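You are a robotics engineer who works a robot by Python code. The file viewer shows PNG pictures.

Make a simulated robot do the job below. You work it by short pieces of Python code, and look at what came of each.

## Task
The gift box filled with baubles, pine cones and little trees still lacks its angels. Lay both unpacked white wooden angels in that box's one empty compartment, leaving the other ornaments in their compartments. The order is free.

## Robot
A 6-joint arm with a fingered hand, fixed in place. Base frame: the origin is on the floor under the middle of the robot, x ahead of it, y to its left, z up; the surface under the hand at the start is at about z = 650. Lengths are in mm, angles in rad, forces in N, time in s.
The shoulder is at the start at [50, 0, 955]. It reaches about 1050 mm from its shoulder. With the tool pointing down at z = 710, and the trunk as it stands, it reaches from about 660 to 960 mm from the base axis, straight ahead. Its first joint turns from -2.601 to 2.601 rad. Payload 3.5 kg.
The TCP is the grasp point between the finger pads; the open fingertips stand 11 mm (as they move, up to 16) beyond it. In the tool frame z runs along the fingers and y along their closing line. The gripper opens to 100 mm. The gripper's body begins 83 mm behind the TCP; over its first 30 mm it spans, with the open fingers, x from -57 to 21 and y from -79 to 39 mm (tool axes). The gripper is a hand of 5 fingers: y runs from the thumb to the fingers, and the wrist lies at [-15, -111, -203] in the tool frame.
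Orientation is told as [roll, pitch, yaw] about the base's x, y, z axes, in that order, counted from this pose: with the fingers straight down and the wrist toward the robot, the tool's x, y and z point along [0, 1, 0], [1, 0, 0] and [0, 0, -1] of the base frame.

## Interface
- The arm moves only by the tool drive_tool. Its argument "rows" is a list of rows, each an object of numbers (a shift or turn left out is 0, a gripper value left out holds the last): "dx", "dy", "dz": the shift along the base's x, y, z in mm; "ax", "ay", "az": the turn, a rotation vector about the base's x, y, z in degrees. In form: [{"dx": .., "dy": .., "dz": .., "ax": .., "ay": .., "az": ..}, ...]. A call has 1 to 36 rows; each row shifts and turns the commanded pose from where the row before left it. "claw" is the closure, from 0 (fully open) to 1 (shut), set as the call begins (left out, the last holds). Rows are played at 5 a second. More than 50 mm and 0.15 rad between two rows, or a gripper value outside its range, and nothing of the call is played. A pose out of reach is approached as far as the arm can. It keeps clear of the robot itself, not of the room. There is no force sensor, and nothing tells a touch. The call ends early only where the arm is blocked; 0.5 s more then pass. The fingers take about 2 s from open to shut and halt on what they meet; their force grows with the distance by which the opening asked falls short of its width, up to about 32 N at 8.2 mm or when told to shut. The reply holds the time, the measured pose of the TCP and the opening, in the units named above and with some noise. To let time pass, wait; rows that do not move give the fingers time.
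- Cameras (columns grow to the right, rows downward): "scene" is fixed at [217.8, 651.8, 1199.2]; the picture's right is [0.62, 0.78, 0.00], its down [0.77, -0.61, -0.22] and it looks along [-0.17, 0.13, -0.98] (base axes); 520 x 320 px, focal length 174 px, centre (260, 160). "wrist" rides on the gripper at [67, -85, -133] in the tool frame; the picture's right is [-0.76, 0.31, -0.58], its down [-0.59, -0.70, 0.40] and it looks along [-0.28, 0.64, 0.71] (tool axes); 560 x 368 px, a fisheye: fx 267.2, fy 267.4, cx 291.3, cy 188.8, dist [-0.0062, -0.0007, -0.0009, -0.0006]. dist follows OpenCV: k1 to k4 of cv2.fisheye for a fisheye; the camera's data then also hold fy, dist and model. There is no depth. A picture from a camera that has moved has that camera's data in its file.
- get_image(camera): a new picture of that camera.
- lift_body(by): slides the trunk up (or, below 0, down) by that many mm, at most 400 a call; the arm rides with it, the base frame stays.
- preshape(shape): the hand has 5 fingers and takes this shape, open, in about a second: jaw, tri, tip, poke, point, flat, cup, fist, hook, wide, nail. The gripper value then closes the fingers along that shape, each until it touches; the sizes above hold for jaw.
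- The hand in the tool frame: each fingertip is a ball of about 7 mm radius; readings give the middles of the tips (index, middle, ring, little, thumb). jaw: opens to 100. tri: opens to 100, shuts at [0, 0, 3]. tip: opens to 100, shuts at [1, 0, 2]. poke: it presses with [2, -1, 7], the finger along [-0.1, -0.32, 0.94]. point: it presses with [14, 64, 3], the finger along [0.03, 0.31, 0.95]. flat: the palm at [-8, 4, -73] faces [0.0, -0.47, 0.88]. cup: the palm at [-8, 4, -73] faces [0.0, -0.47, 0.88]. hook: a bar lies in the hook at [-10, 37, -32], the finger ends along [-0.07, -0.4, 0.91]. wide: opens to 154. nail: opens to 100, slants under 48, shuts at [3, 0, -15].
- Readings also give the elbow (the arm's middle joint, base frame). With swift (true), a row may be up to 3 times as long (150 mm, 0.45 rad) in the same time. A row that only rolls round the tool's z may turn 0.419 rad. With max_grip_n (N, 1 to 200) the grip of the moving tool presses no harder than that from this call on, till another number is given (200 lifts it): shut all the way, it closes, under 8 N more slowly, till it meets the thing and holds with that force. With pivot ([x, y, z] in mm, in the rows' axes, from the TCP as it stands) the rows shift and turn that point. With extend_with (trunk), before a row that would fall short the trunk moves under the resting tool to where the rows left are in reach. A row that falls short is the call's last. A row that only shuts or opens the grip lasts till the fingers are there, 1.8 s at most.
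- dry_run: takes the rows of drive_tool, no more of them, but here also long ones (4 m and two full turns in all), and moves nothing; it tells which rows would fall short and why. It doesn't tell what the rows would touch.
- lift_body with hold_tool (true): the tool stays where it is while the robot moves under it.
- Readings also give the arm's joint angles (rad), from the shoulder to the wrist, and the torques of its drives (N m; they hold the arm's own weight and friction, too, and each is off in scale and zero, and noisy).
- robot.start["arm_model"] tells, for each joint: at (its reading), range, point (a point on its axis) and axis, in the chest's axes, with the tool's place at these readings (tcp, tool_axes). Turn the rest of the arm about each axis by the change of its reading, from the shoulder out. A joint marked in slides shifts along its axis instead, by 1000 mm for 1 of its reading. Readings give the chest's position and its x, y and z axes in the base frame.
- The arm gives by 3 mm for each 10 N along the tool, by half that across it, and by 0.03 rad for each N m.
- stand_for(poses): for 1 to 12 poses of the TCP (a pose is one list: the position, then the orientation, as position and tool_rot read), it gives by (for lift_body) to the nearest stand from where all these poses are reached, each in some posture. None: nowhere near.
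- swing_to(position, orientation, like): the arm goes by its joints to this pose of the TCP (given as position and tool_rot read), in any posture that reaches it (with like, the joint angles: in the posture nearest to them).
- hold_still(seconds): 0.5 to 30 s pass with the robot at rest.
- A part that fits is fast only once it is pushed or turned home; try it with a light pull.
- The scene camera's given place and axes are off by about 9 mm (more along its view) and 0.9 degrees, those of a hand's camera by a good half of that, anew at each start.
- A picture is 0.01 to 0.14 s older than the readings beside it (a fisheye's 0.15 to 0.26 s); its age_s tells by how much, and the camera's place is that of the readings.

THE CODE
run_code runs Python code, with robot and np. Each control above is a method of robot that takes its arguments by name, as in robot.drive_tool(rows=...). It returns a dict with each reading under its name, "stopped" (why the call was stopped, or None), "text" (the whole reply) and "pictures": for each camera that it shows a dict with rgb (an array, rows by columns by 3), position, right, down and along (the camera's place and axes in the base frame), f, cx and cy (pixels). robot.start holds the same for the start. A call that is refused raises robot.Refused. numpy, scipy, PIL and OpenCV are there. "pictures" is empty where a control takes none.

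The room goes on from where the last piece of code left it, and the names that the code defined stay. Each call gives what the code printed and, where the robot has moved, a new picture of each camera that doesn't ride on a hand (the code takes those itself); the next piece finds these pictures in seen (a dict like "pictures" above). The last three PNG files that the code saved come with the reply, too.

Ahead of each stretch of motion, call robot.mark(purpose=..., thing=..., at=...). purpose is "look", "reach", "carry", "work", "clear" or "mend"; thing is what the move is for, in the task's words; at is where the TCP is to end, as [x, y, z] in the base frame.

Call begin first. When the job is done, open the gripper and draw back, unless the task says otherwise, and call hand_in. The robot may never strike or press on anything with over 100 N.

Request:
begin()

```text
The code runs in /workdir/runs/start0.
t: 0.0
position: [274.2, 555.5, 874.9]
tool_rot: [-0.003, -0.001, -0.001]
gripper_width: 100.0
shape: jaw
fingertips: [[6.9, 55.1, -0.3], [-11.3, 57.2, 4.6], [-28.0, 57.1, 0.4], [-43.0, 54.0, -20.5], [-0.7, -58.4, 2.4]]
joint angles: [-1.36, 1.791, 0.0, 0.084, -0.63, -1.621, 1.272]
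joint torques: [-1.42, 10.89, -0.59, 7.08, -0.66, 0.18, 0.03]
elbow: [144.6, 443.9, 1057.2]
trunk travel left (down, up): [-450.0, 260.0]
chest position: [-0.5, 1.7, 954.5]
chest axes: [[1.0, 0.0, 0.0015], [0.0, 1.0, -0.0019], [-0.0015, 0.0019, 1.0]]
at 0 s; pictures: scene
```

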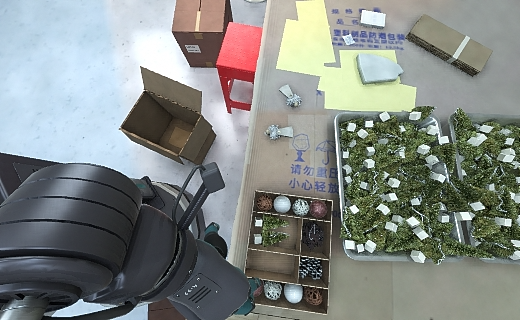

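```python
from PIL import Image
import cv2, json
print({k:v for k,v in robot.start.items() if k not in('pictures','text')})
s=robot.get_image(camera='scene')['pictures']['scene']
print({k:v for k,v in s.items() if k!='rgb'})
w=robot.get_image(camera='wrist')['pictures']['wrist']
print({k:v for k,v in w.items() if k!='rgb'})
s0=s;w0=w
Image.fromarray(s['rgb']).resize((1560,960),Image.LANCZOS).save('s.png')
Image.fromarray(s['rgb'][60:320,220:380]).resize((800,1300),Image.LANCZOS).save('s2.png')
Image.fromarray(w['rgb']).resize((1400,920),Image.LANCZOS).save('w.png')
```

```text
{'stopped': None, 't': 0.0, 'position': [274.2, 555.5, 874.9], 'tool_rot': [-0.003, -0.001, -0.001], 'gripper_width': 100.0, 'shape': 'jaw', 'fingertips': [[6.9, 55.1, -0.3], [-11.3, 57.2, 4.6], [-28.0, 57.1, 0.4], [-43.0, 54.0, -20.5], [-0.7, -58.4, 2.4]], 'joint angles': [-1.36, 1.791, 0.0, 0.084, -0.63, -1.621, 1.272], 'joint torques': [-1.42, 10.89, -0.59, 7.08, -0.66, 0.18, 0.03], 'elbow': [144.6, 443.9, 1057.2], 'trunk travel left (down, up)': [-450.0, 260.0], 'chest position': [-0.5, 1.7, 954.5], 'chest axes': [[1.0, 0.0, 0.0015], [0.0, 1.0, -0.0019], [-0.0015, 0.0019, 1.0]], 'arm_model': {'at': [-1.36014, 1.79141, 0.0, 0.08395, -0.62937, -1.62211, 1.27182], 'range': [[-2.56563, 2.56563], [0.66323, 2.40855], [0.0, 0.0], [0.0, 0.33161], [-2.86234, 2.86234], [-2.00713, 2.00713], [-3.00197, 3.00197]], 'point': [[51.3, -1.5, -129.8], [51.5, -1.8, 0.2], [125.1, 341.6, 79.6], [146.3, 440.8, 102.5], [146.3, 440.8, 102.5], [166.7, 536.1, 124.5], [205.8, 536.3, 72.5]], 'axis': [[-0.0015, 0.0019, -1.0], [0.9779, -0.2091, -0.0019], [0.0, 0.0, 0.0], [0.2044, 0.9538, 0.2204], [0.2044, 0.9538, 0.2204], [0.7645, -0.2961, 0.5726], [0.6, 0.0024, -0.8]], 'slides': [False, False, False, True, False, False, False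], 'tcp': [277.5, 551.7, -78.6], 'tool_axes': [[-0.0002, 1.0, 0.0029], [1.0, 0.0002, -0.0022], [-0.0022, 0.0029, -1.0]]}}
{'position': array([ 217.8,  651.8, 1199.2]), 'right': array([0.6211, 0.7837, 0.    ]), 'down': array([ 0.7651, -0.6063, -0.2169]), 'along': array([-0.17  ,  0.1347, -0.9762]), 'f': 174.0, 'cx': 260.0, 'cy': 160.0, 'age_s': 0.026}
{'position': array([ 190.6,  620.7, 1008.2]), 'right': array([ 0.3061, -0.7569,  0.5775]), 'down': array([-0.7026, -0.5889, -0.3994]), 'along': array([ 0.6425, -0.2835, -0.712 ]), 'f': 267.2, 'cx': 291.3, 'cy': 188.8, 'fy': 267.4, 'dist': array([-0.0062, -0.0007, -0.0009, -0.0006]), 'model': 'fisheye', 'age_s': 0.207}
at 0 s; pictures: s.png, s2.png, w.png
```

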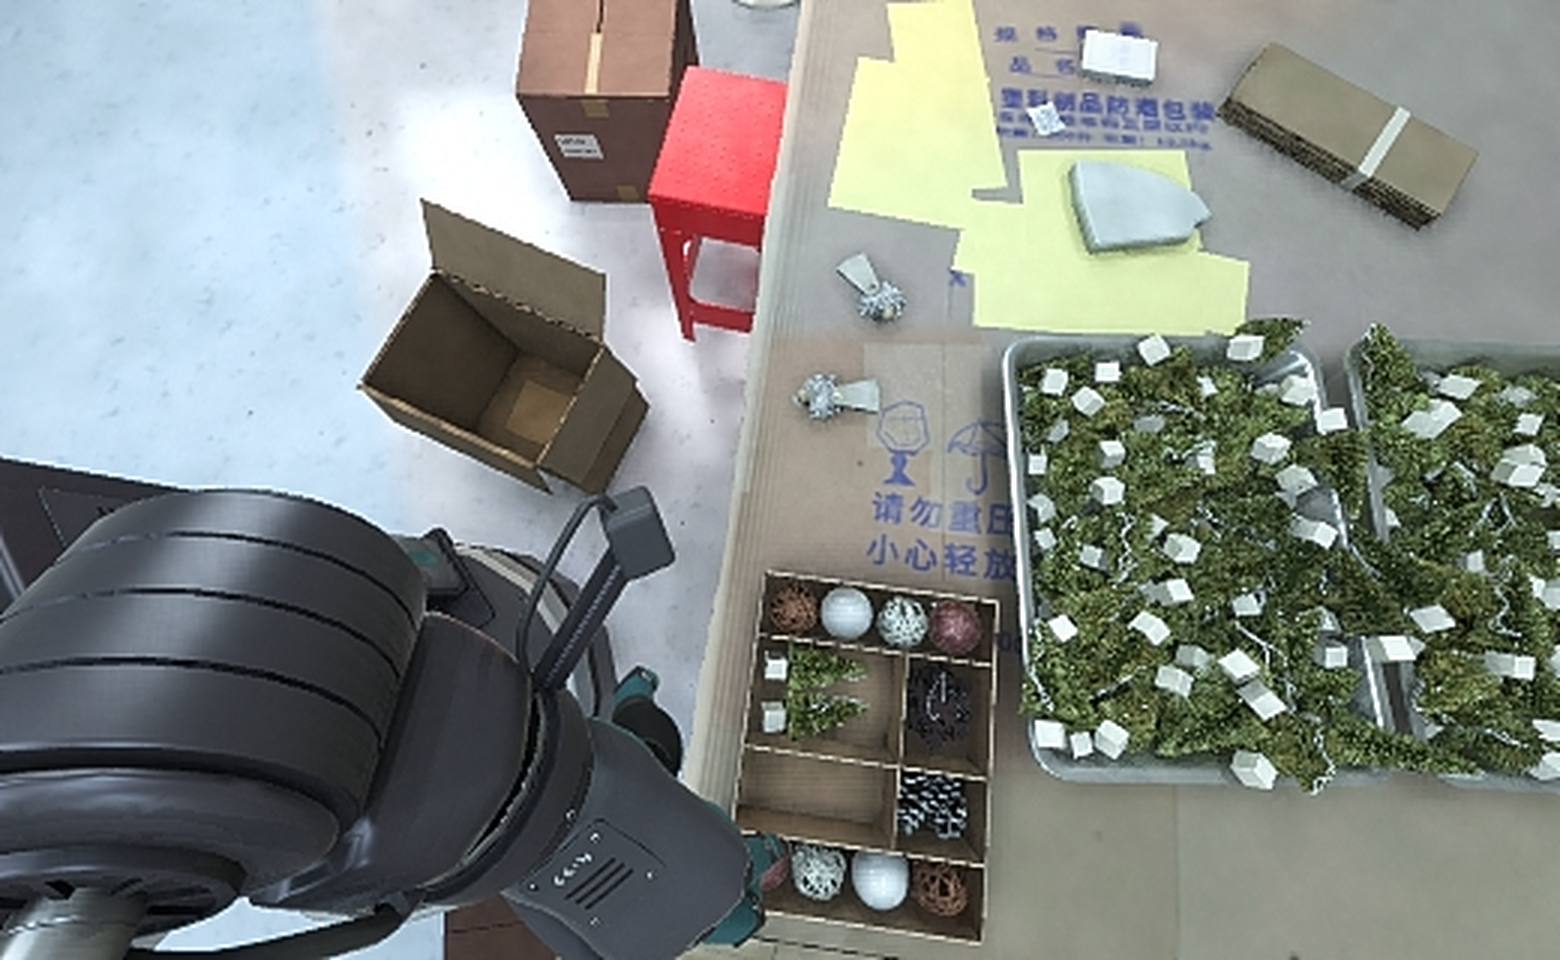

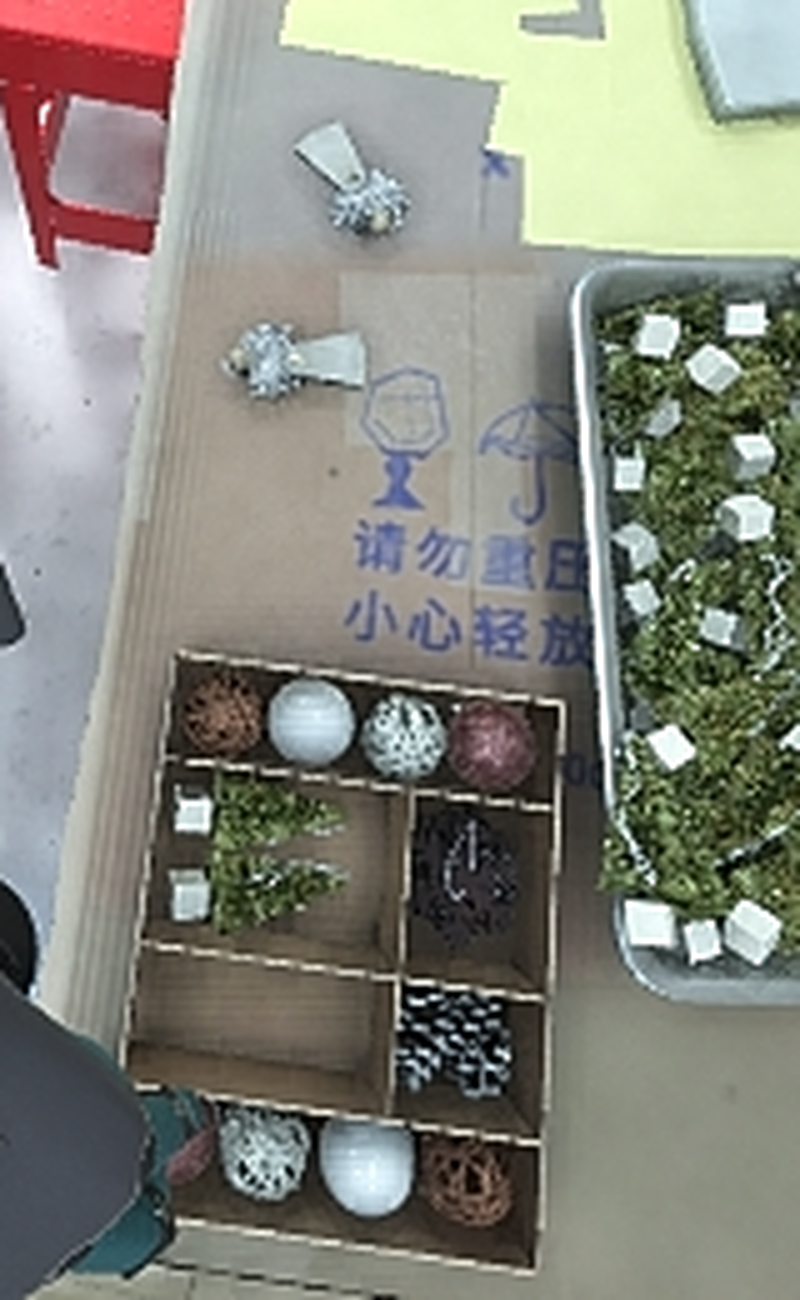

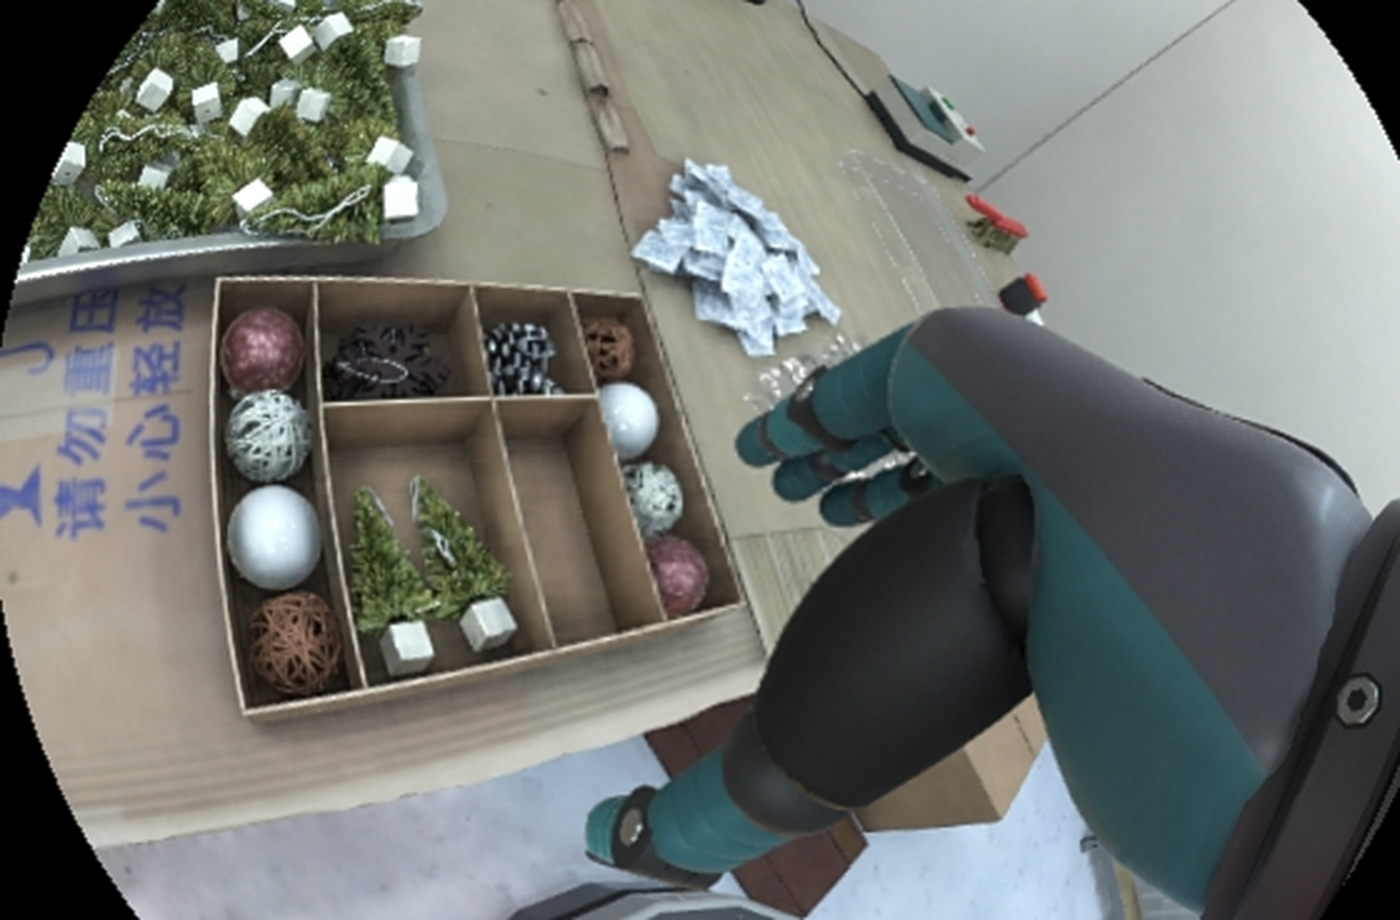

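```python
from scipy.spatial.transform import Rotation as Rot
def ray(c,u,v):
    if c.get('model')=='fisheye':
        K=np.array([[c['f'],0,c['cx']],[0,c['fy'],c['cy']],[0,0,1.]])
        x=(u-c['cx'])/c['f'];y=(v-c['cy'])/c['fy'];td=np.hypot(x,y);t=td
        k=c['dist']
        for i in range(20): t=td/(1+k[0]*t**2+k[1]*t**4+k[2]*t**6+k[3]*t**8)
        d=np.array([np.sin(t)*x/td,np.sin(t)*y/td,np.cos(t)])
    else:
        d=np.array([(u-c['cx'])/c['f'],(v-c['cy'])/c['f'],1.])
    D=d[0]*np.array(c['right'])+d[1]*np.array(c['down'])+d[2]*np.array(c['along'])
    return np.array(c['position'],float),D/np.linalg.norm(D)
def proj(c,P):
    P=np.atleast_2d(P)-np.array(c['position'])
    x=P@c['right'];y=P@c['down'];z=P@c['along']
    if c.get('model')=='fisheye':
        r=np.hypot(x,y);t=np.arctan2(r,z);k=c['dist']
        td=t*(1+k[0]*t**2+k[1]*t**4+k[2]*t**6+k[3]*t**8)
        return np.stack([c['cx']+c['f']*td*x/r,c['cy']+c['fy']*td*y/r],-1)
    return np.stack([c['cx']+c['f']*x/z,c['cy']+c['f']*y/z],-1)
def onz(c,u,v,z):
    o,d=ray(c,u,v);return o+d*(z-o[2])/d[2]
def tri(obs):
    A=np.zeros((3,3));b=np.zeros(3);R=[]
    for c,u,v in obs:
        o,d=ray(c,u,v);M=np.eye(3)-np.outer(d,d);A+=M;b+=M@o;R.append((o,M))
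    P=np.linalg.solve(A,b)
    return P.round(1),[round(float(np.linalg.norm(M@(P-o))),1) for o,M in R]
def S(u,v,k=3): return ((u+.5)/k-.5,(v+.5)/k-.5)
pairs={'c_far_left':((998,600),(218,278)),'c_near_left':((767,572),(246,714)),'c_far_right':((982,942),(641,295)),
'div1':((895,767),(492,398)),'div2':((893,846),(596,396)),'div_near':((745,748),(555,646)),'div_t':((905,652),(325,404)),
'ball_w':((846,613),(274,537)),'ball_r':((954,627),(263,350)),'ball_w2':((880,880),(625,420))}
for k,(a,b) in pairs.items():
    print(k,tri([(s0,*S(*a)),(w0,*S(*b,2.5))]))
for z in (650,):
    for n,p in dict(a1_head=(800,398),a1_foot=(878,396),a2_head=(885,315),a2_foot=(850,262)).items(): print(n,onz(s0,*S(*p),z+8).round(1))
Image.fromarray(s0['rgb'][75:150,255:315]).resize((960,1200),Image.BICUBIC).save('s2.png')
```

```text
c_far_left (array([342.7, 801.5, 717.9]), [2.2, 2.2])
c_near_left (array([193.6, 654.4, 702.7]), [2.3, 2.3])
c_far_right (array([519.4, 612.2, 726.1]), [0.5, 0.5])
div1 (array([381.1, 641.2, 734.1]), [0.6, 0.6])
div2 (array([424.5, 600.3, 731.8]), [1.3, 1.3])
div_near (array([294.6, 553.4, 731.6]), [0.3, 0.3])
div_t (array([320.9, 703.8, 733.5]), [2.9, 2.9])
ball_w (array([267.7, 688.9, 699.3]), [1.5, 1.5])
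ball_r (array([339.4, 759.5, 698.2]), [1.3, 1.3])
ball_w2 (array([450.5, 573.4, 700.1]), [0.3, 0.3])
a1_head [ 63.2 801.  658. ]
a1_foot [114.7 869.8 658. ]
a2_head [ 45.1 940.3 658. ]
a2_foot [-32.2 953.  658. ]
at 0 s; pictures: s2.png
```

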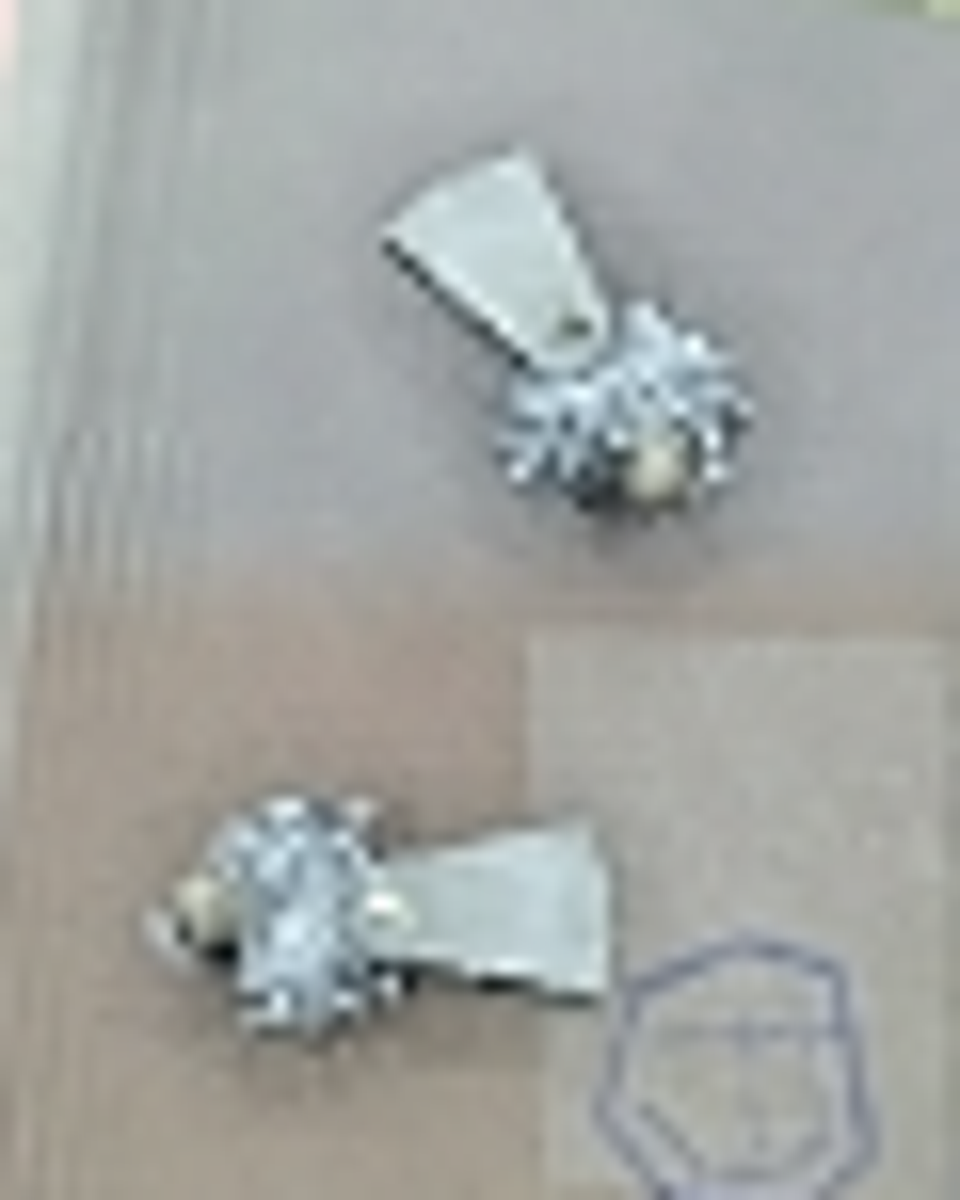

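```python
R0=np.array([[0,1,0],[1,0,0],[0,0,-1.]]).T
def Rw(rpy): return Rot.from_euler('xyz',rpy)
def ori(yaw,tilt=0,side=0):
    # tilt: fingers lean toward tool +y (deg); side: about tool y
    return Rot.from_euler('z',yaw,degrees=True)*Rot.from_euler('y',-tilt,degrees=True)*Rot.from_euler('x',side,degrees=True)
cmd={'p':np.array([274.2,555.5,874.9]),'R':Rw([-0.003,-0.001,-0.001])}
def mkrows(pts,step=40,astep=8,p=None,R=None):
    p=cmd['p'].copy() if p is None else np.array(p,float);R=cmd['R'] if R is None else R;rows=[]
    for q in pts:
        P,Q=np.array(q[0],float),q[1];st=q[2] if len(q)>2 else step
        rv=(Q*R.inv()).as_rotvec(degrees=True);d=P-p
        n=max(1,int(np.ceil(max(np.linalg.norm(d)/st,np.linalg.norm(rv)/astep))))
        for i in range(n): rows.append(dict(zip(('dx','dy','dz','ax','ay','az'),[float(x) for x in (*(d/n),*(rv/n))])))
        p,R=P,Q
    return rows,p,R
log=[]
def show(r):
    print({k:r.get(k) for k in('t','stopped','position','tool_rot','gripper_width','fingertips','joint angles','joint torques','chest position')})
def go(pts,step=40,astep=8,**kw):
    rows,p,R=mkrows(pts,step,astep)
    r=robot.drive_tool(rows=rows,**kw);cmd['p'],cmd['R']=p,R;log.append(r);show(r)
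    if r['stopped'] or 'short' in r['text']: print(r['text'])
    return r
def dry(pts,**k):
    rows,_,_=mkrows(pts,step=400,astep=40,**k);print(robot.dry_run(rows=rows)['text'])
dry([((98,840,780),ori(143)),((98,845,660),ori(143))])
dry([((0,945,780),ori(80)),((0,945,660),ori(80))])
dry([((0,945,780),ori(80,15)),((0,945,660),ori(80,15))])
dry([((360,575,800),ori(135)),((360,575,670),ori(135))])
for y in (900,910,920,930,945):
    print(y,robot.stand_for(poses=[[0,y,660,0,0,np.radians(80)]])['text'])
```

```text
every row is in reach
fingertips at the last pose, as now bent (base frame): [[52.0, 872.0, 660.0], [61.0, 887.0, 656.0], [71.0, 900.0, 660.0], [83.0, 910.0, 681.0], [146.0, 809.0, 657.0]]
would fall short: row 3, 4 (row 3: joint 3 at its end (1 is at the shoulder); short by 21.0 mm and 0.052 rad; no clear posture reaches the last pose from here; with extend_with the robot looks for a place from which the rows are in reach)
fingertips at the last pose, as now bent (base frame): [[5.0, 999.0, 660.0], [22.0, 998.0, 656.0], [39.0, 995.0, 660.0], [53.0, 988.0, 681.0], [-9.0, 886.0, 657.0]]
every row is in reach
fingertips at the last pose, as now bent (base frame): [[5.0, 997.0, 675.0], [22.0, 997.0, 671.0], [39.0, 993.0, 675.0], [52.0, 981.0, 694.0], [-8.0, 889.0, 642.0]]
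would fall short: row 4 (row 4: the arm would meet the robot's body; short by 4.0 mm and 0.087 rad; another posture of the arm reaches the last pose; with extend_with the robot looks for a place from which the rows are in reach)
fingertips at the last pose, as now bent (base frame): [[319.0, 608.0, 670.0], [329.0, 622.0, 666.0], [341.0, 634.0, 670.0], [355.0, 642.0, 691.0], [403.0, 533.0, 667.0]]
900 by: None
910 by: None
920 by: None
930 by: None
945 by: None
at 0 s; pictures: scene
```

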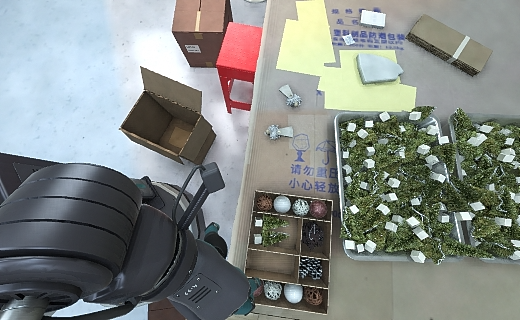

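```python
def dr(pts,**k):
    rows,_,_=mkrows(pts,step=400,astep=40,**k);return robot.dry_run(rows=rows)['text'].split('\n')[0]
for yaw in (135,-45):
  for z in (720,690,670):
    print('box',yaw,z,dr([((360,575,800),ori(yaw)),((360,575,z),ori(yaw))]))
print('box via a1',dr([((98,840,780),ori(143)),((360,575,800),ori(135)),((360,575,670),ori(135))]))
for y in (890,910,920,930):
    print(y,dr([((0,y,780),ori(80)),((0,y,660),ori(80))]))
for t in (5,8,11):
    print('tilt',t,dr([((0,945,780),ori(80,t)),((0,945,660),ori(80,t))]))
print(robot.stand_for(poses=[[360,575,670,0,0,np.radians(135)]]))
print(robot.stand_for(poses=[[98,845,660,0,0,np.radians(143)]]))
```

```text
box 135 720 would fall short: row 4 (row 4: the arm would meet the robot's body; short by 4.0 mm and 0.087 rad; another posture of the arm reaches the last pose; with extend_with the robot looks for a place from which the rows are in reach)
box 135 690 would fall short: row 4 (row 4: the arm would meet the robot's body; short by 4.0 mm and 0.087 rad; another posture of the arm reaches the last pose; with extend_with the robot looks for a place from which the rows are in reach)
box 135 670 would fall short: row 4 (row 4: the arm would meet the robot's body; short by 4.0 mm and 0.087 rad; another posture of the arm reaches the last pose; with extend_with the robot looks for a place from which the rows are in reach)
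box -45 720 every row is in reach
box -45 690 every row is in reach
box -45 670 every row is in reach
box via a1 would fall short: row 5 (row 5: the arm would meet the robot's body; short by 49.0 mm and 0.017 rad; another posture of the arm reaches the last pose; with extend_with the robot looks for a place from which the rows are in reach)
890 every row is in reach
910 every row is in reach
920 every row is in reach
930 would fall short: row 4 (row 4: joint 3 at its end (1 is at the shoulder); short by 30.0 mm and 0.0 rad; no clear posture reaches the last pose from here; it does with the tool turned by [0.524, -0.087, 0.0] rad about the base axes; with extend_with the robot looks for a place from which the rows are in reach)
tilt 5 would fall short: row 4 (row 4: joint 3 at its end (1 is at the shoulder); short by 21.0 mm and 0.0 rad; the last pose is in reach with the trunk moved by -100.0 mm; with extend_with the robot looks for a place from which the rows are in reach)
tilt 8 every row is in reach
tilt 11 every row is in reach
{'stopped': None, 'text': 'by: 0.0', 'by': 0.0, 'pictures': {}}
{'stopped': None, 'text': 'by: None', 'by': None, 'pictures': {}}
at 0 s; pictures: scene
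```

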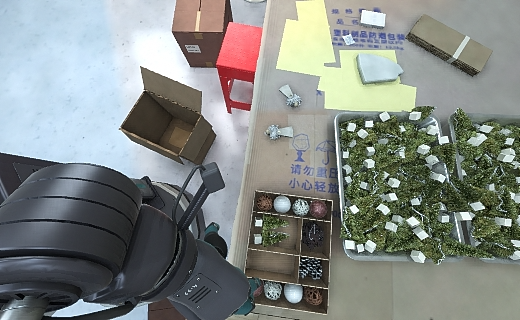

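```python
def ok(pts):
    t=dr(pts);return 'ok' if t.startswith('every') else t[18:110]
for z in (800,770,740,700,670):
  for yaw in (125,130,135,140):
    print(z,yaw,ok([((360,575,z),ori(100)),((360,575,z),ori(yaw))]))
for sd in (-10,-5,5,10):
    print('side',sd,ori(135,0,sd).apply([0,0,-1]).round(2),ok([((360,575,780),ori(100)),((360,575,780),ori(135,0,sd))]))
```

```text
800 125 ok
800 130 ok
800 135 row 4 (row 4: the arm would meet the robot's body; short by 0.0 mm and 0.07 rad; the last po
800 140 row 4 (row 4: the arm would meet the robot's body; short by 0.0 mm and 0.157 rad; the last p
770 125 ok
770 130 ok
770 135 ok
770 140 ok
740 125 ok
740 130 ok
740 135 ok
740 140 ok
700 125 ok
700 130 ok
700 135 ok
700 140 ok
670 125 ok
670 130 ok
670 135 ok
670 140 ok
side -10 [ 0.12  0.12 -0.98] ok
side -5 [ 0.06  0.06 -1.  ] ok
side 5 [-0.06 -0.06 -1.  ] row 4 (row 4: the arm would meet the robot's body; short by 0.0 mm and 0.14 rad; the last po
side 10 [-0.12 -0.12 -0.98] row 4 (row 4: the arm would meet the robot's body; short by 0.0 mm and 0.209 rad; the last p
at 0 s; pictures: scene
```

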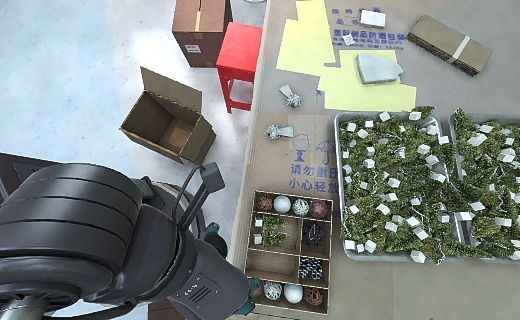

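```python
pts=[((190,720,830),ori(70)),((102,842,765),ori(143))]
rows,_,_=mkrows(pts);print(robot.dry_run(rows=rows)['text'])
if robot.dry_run(rows=rows)['text'].startswith('every'):
    robot.mark(purpose='reach',thing='nearer white wooden angel',at=[102,850,665])
    r=go(pts)
    robot.get_image(camera='scene')
    import time;time.sleep(0.3)
    w1=robot.get_image(camera='wrist')['pictures']['wrist'];s1=robot.get_image(camera='scene')['pictures']['scene']
    Image.fromarray(w1['rgb']).resize((1680,1104),Image.LANCZOS).save('w.png')
    Image.fromarray(s1['rgb']).resize((1560,960),Image.LANCZOS).save('s.png')
```

```text
every row is in reach
fingertips at the last pose, as now bent (base frame): [[56.0, 869.0, 765.0], [64.0, 884.0, 761.0], [74.0, 897.0, 765.0], [87.0, 907.0, 786.0], [149.0, 806.0, 762.0]]
{'t': 4.9, 'stopped': None, 'position': [103.3, 840.9, 765.2], 'tool_rot': [0.0, 0.006, 2.499], 'gripper_width': 100.0, 'fingertips': [[6.9, 55.1, -0.3], [-11.3, 57.2, 4.6], [-28.0, 57.1, 0.4], [-43.0, 54.0, -20.5], [-0.7, -58.4, 2.4]], 'joint angles': [-1.379, 1.59, 0.0, 0.319, 0.59, -1.321, -1.187], 'joint torques': [-1.16, 15.98, -0.54, 0.82, 0.85, 0.15, -0.01], 'chest position': [-0.5, 2.2, 954.5]}
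at 5 s; pictures: scene, w.png, s.png
```

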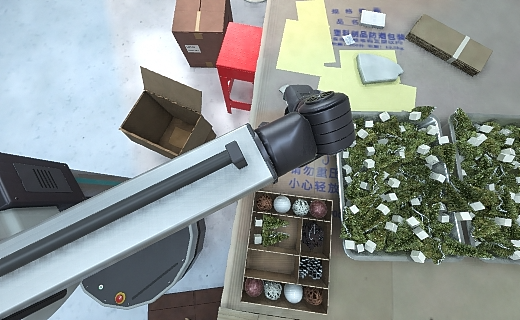

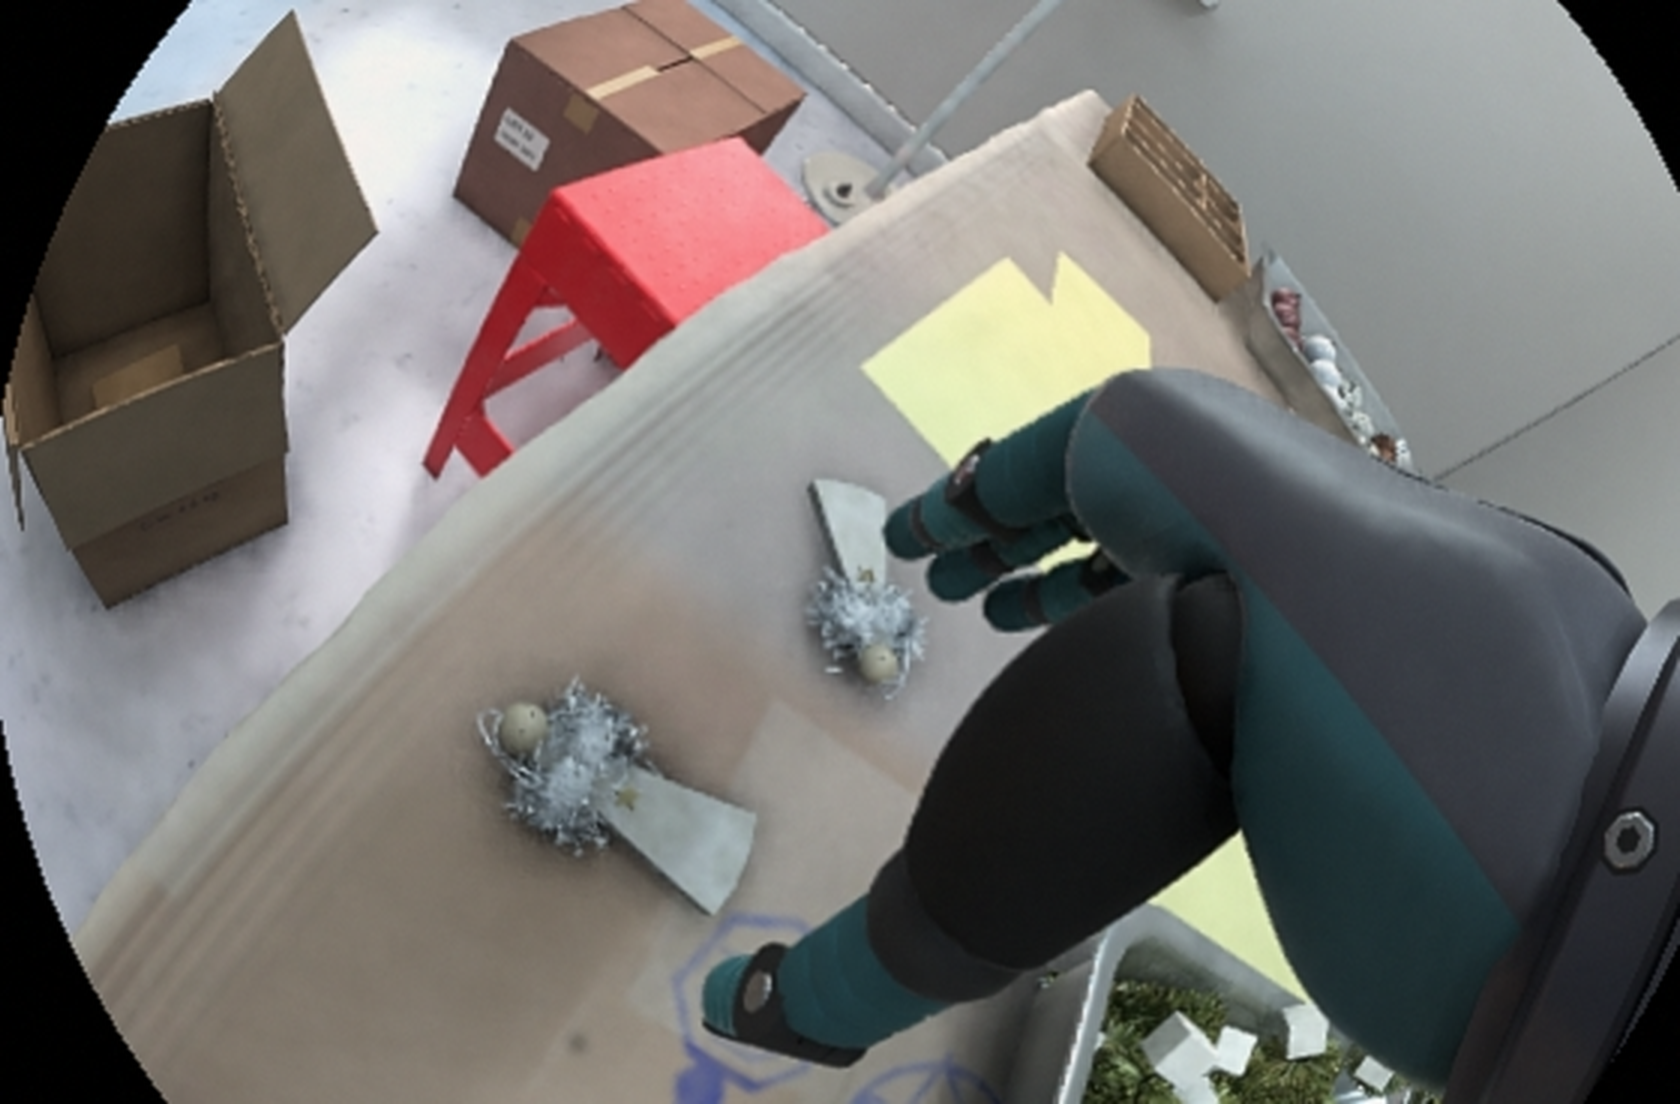

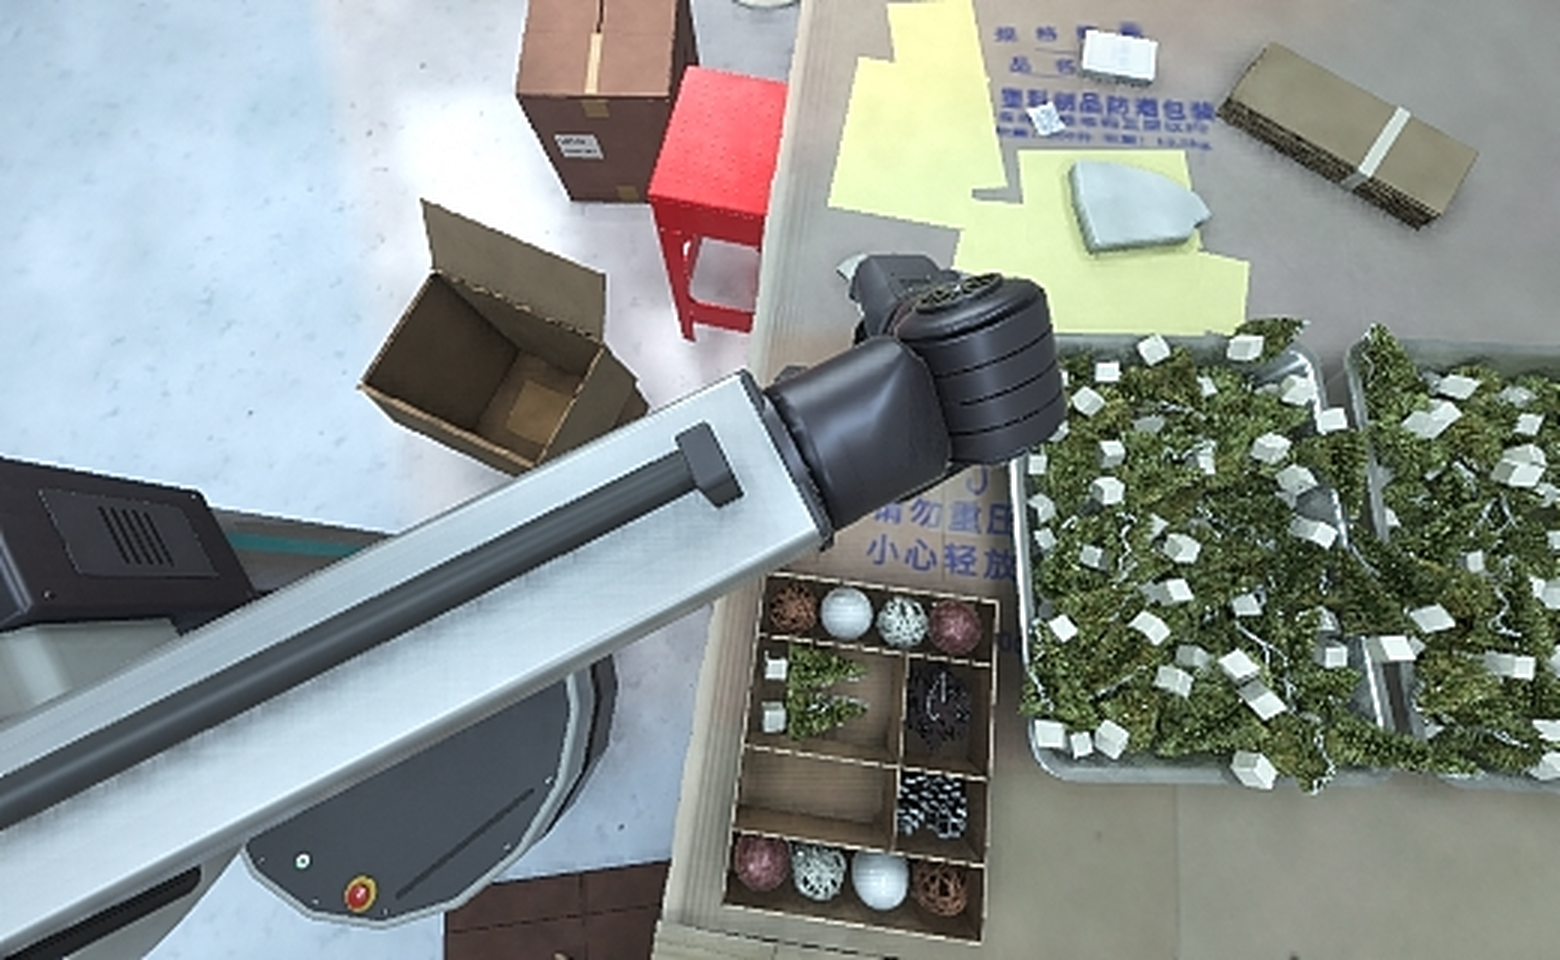

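```python
def avg(cam,n=6):
    ps=[robot.get_image(camera=cam)['pictures'][cam] for i in range(n)]
    c=dict(ps[-1]);c['rgb']=np.mean([p['rgb'].astype(float) for p in ps],0).round().astype(np.uint8)
    for k in('position','right','down','along'): c[k]=np.mean([p[k] for p in ps],0)
    return c
w1=avg('wrist');s1=avg('scene')
def crop(c,x0,y0,x1,y1,k,fn,marks=None,grid=10):
    im=np.array(Image.fromarray(c['rgb'][y0:y1,x0:x1]).resize(((x1-x0)*k,(y1-y0)*k),Image.BICUBIC))
    if grid:
        for x in range(-(-x0//grid)*grid,x1,grid):
            X=int((x-x0+.5)*k);cv2.line(im,(X,0),(X,8),(255,0,0),1);cv2.putText(im,str(x),(X-12,20),0,.4,(255,0,0),1)
        for y in range(-(-y0//grid)*grid,y1,grid):
            Y=int((y-y0+.5)*k);cv2.line(im,(0,Y),(8,Y),(255,0,0),1);cv2.putText(im,str(y),(10,Y+4),0,.4,(255,0,0),1)
    if marks is not None:
        for u,v in marks: cv2.circle(im,(int((u-x0+.5)*k),int((v-y0+.5)*k)),3,(255,0,255),-1)
    Image.fromarray(im).save(fn);return im
def T(r): return np.array(r['position']),Rw(r['tool_rot']).as_matrix()@R0
p,M=T(log[-1]);tips=np.array(log[-1]['fingertips'])@M.T+p
crop(w1,150,210,270,320,10,'a.png')
crop(w1,250,145,350,245,10,'b.png',marks=proj(w1,tips))
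crop(w1,180,280,300,368,10,'c.png',marks=proj(w1,tips))
print(w1['position'],proj(w1,tips))
```

```text
[132.4 735.  898.5] [[308.45683808 173.02691611]
 [322.1528586  187.71645505]
 [340.21632602 197.78060875]
 [371.03363625 201.47250277]
 [260.17141821 321.83197412]]
at 5 s; pictures: a.png, b.png, c.png
```

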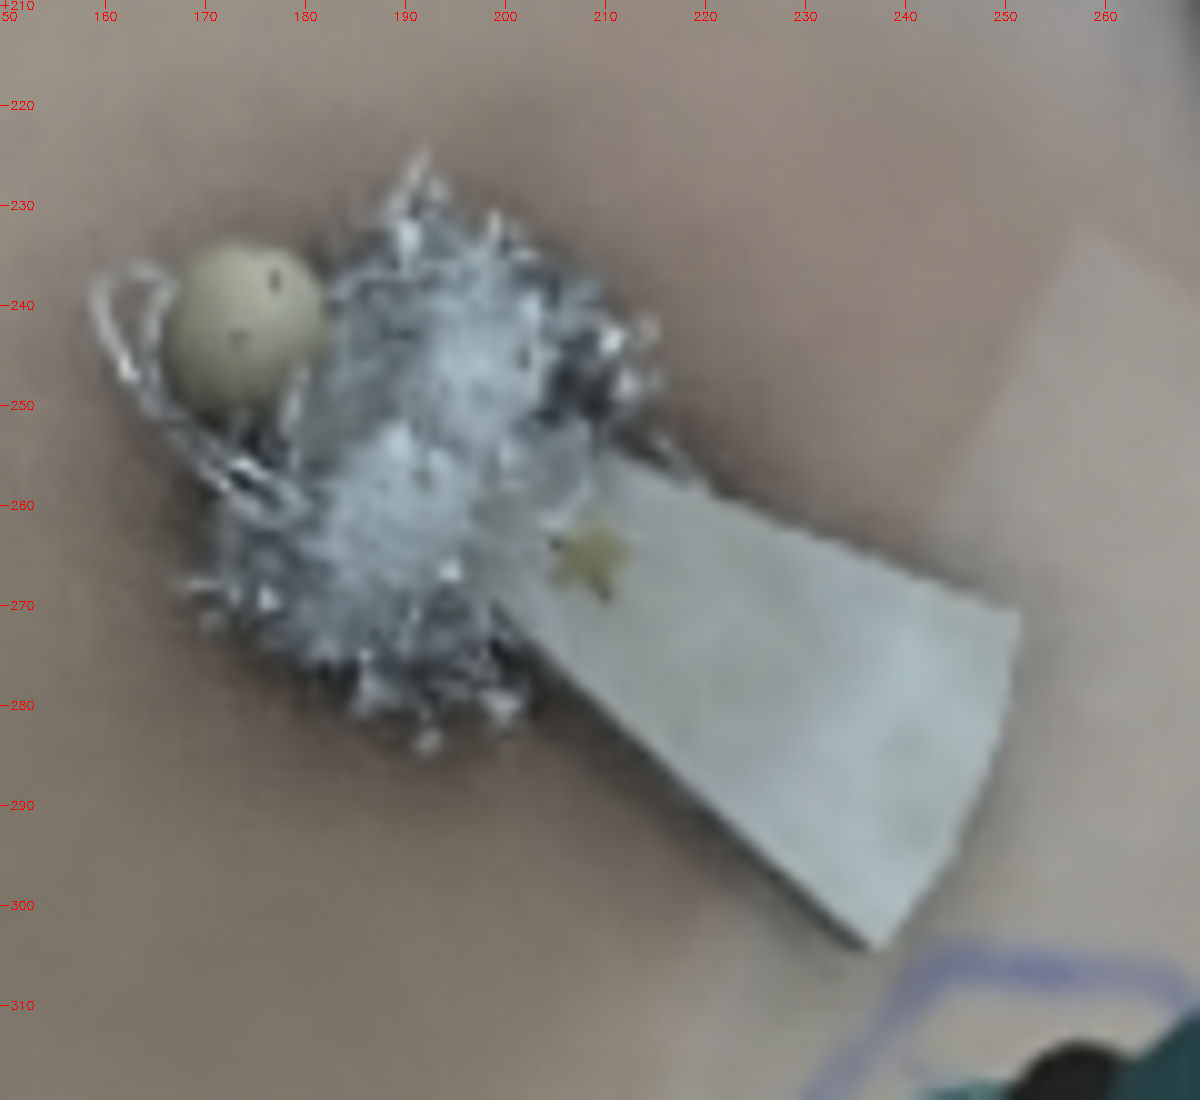

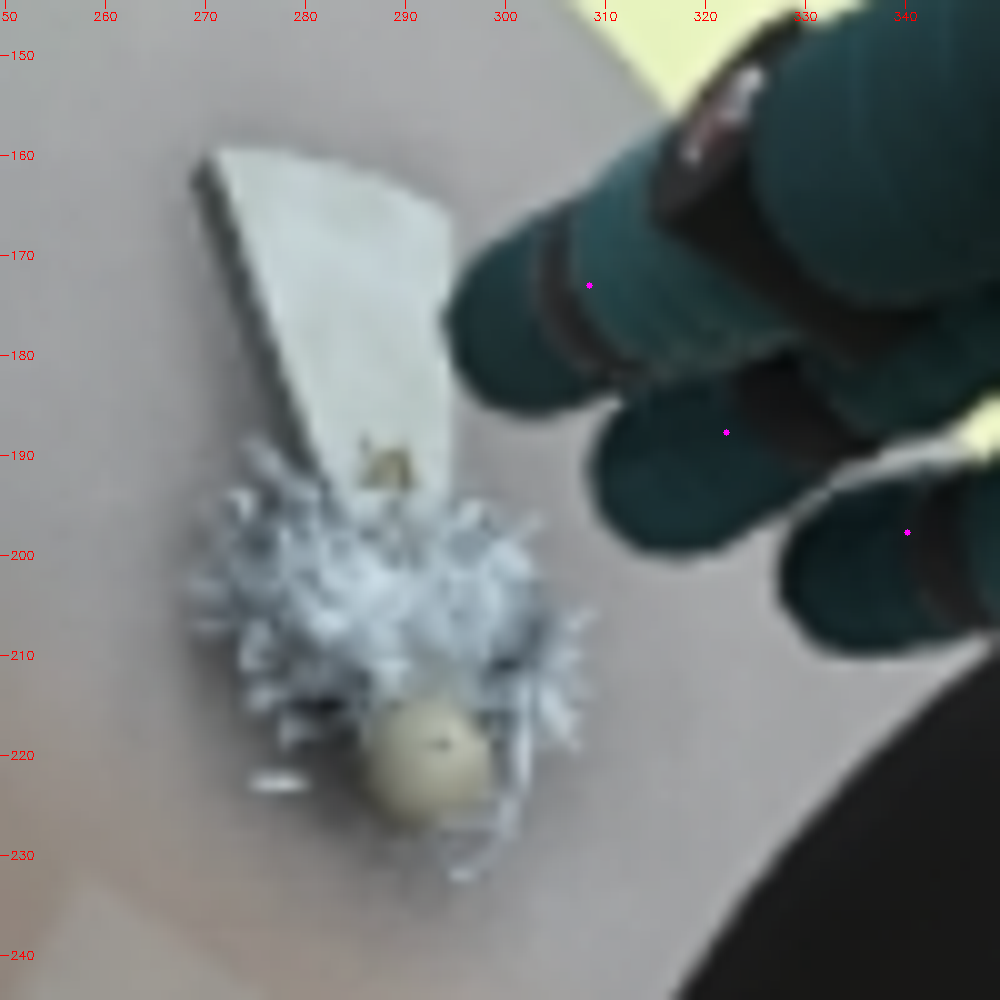

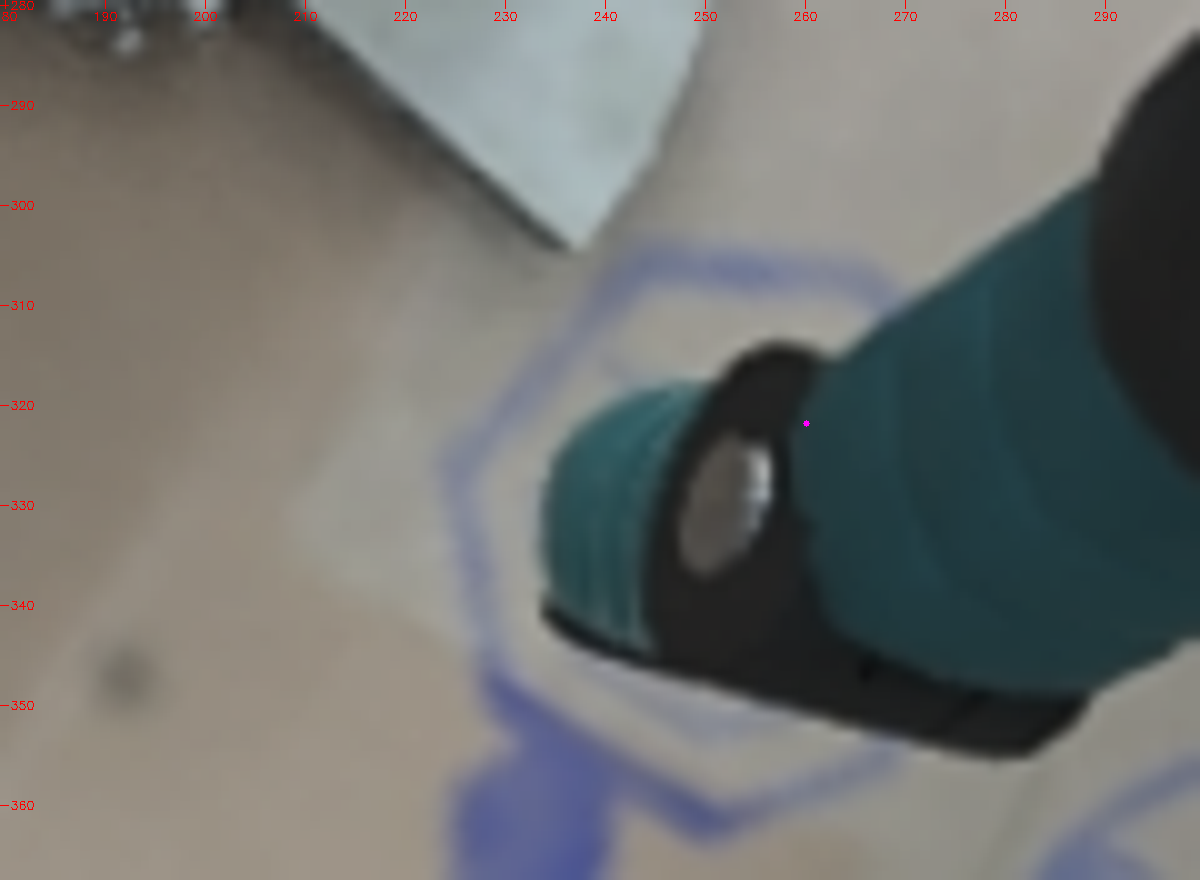

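```python
def ortho(c,z,x0,x1,y0,y1,k=2):
    X,Y=np.meshgrid(np.arange(x0,x1,1/k),np.arange(y1,y0,-1/k))
    P=np.stack([X.ravel(),Y.ravel(),np.full(X.size,z)],-1);uv=proj(c,P).astype(np.float32)
    return cv2.remap(c['rgb'],uv[:,0].reshape(X.shape),uv[:,1].reshape(X.shape),cv2.INTER_CUBIC)
def og(im,x0,x1,y0,y1,k,g=50):
    im=im.copy()
    for x in range(-(-x0//g)*g,x1,g):
        for y in range(-(-y0//g)*g,y1,g):
            cv2.drawMarker(im,(int((x-x0)*k),int((y1-y)*k)),(255,0,0),0,7,1)
        cv2.putText(im,str(x),(int((x-x0)*k)-10,12),0,.4,(255,0,0),1)
    for y in range(-(-y0//g)*g,y1,g): cv2.putText(im,str(y),(2,int((y1-y)*k)+4),0,.4,(255,0,0),1)
    return im
B=(-150,350,650,1100)
for n,c in(('a',s0),('b',w0),('c',w1)): Image.fromarray(og(ortho(c,650,*B),*B,2)).save(n+'.png')
```

```text
at 5 s; pictures: a.png, b.png, c.png
```

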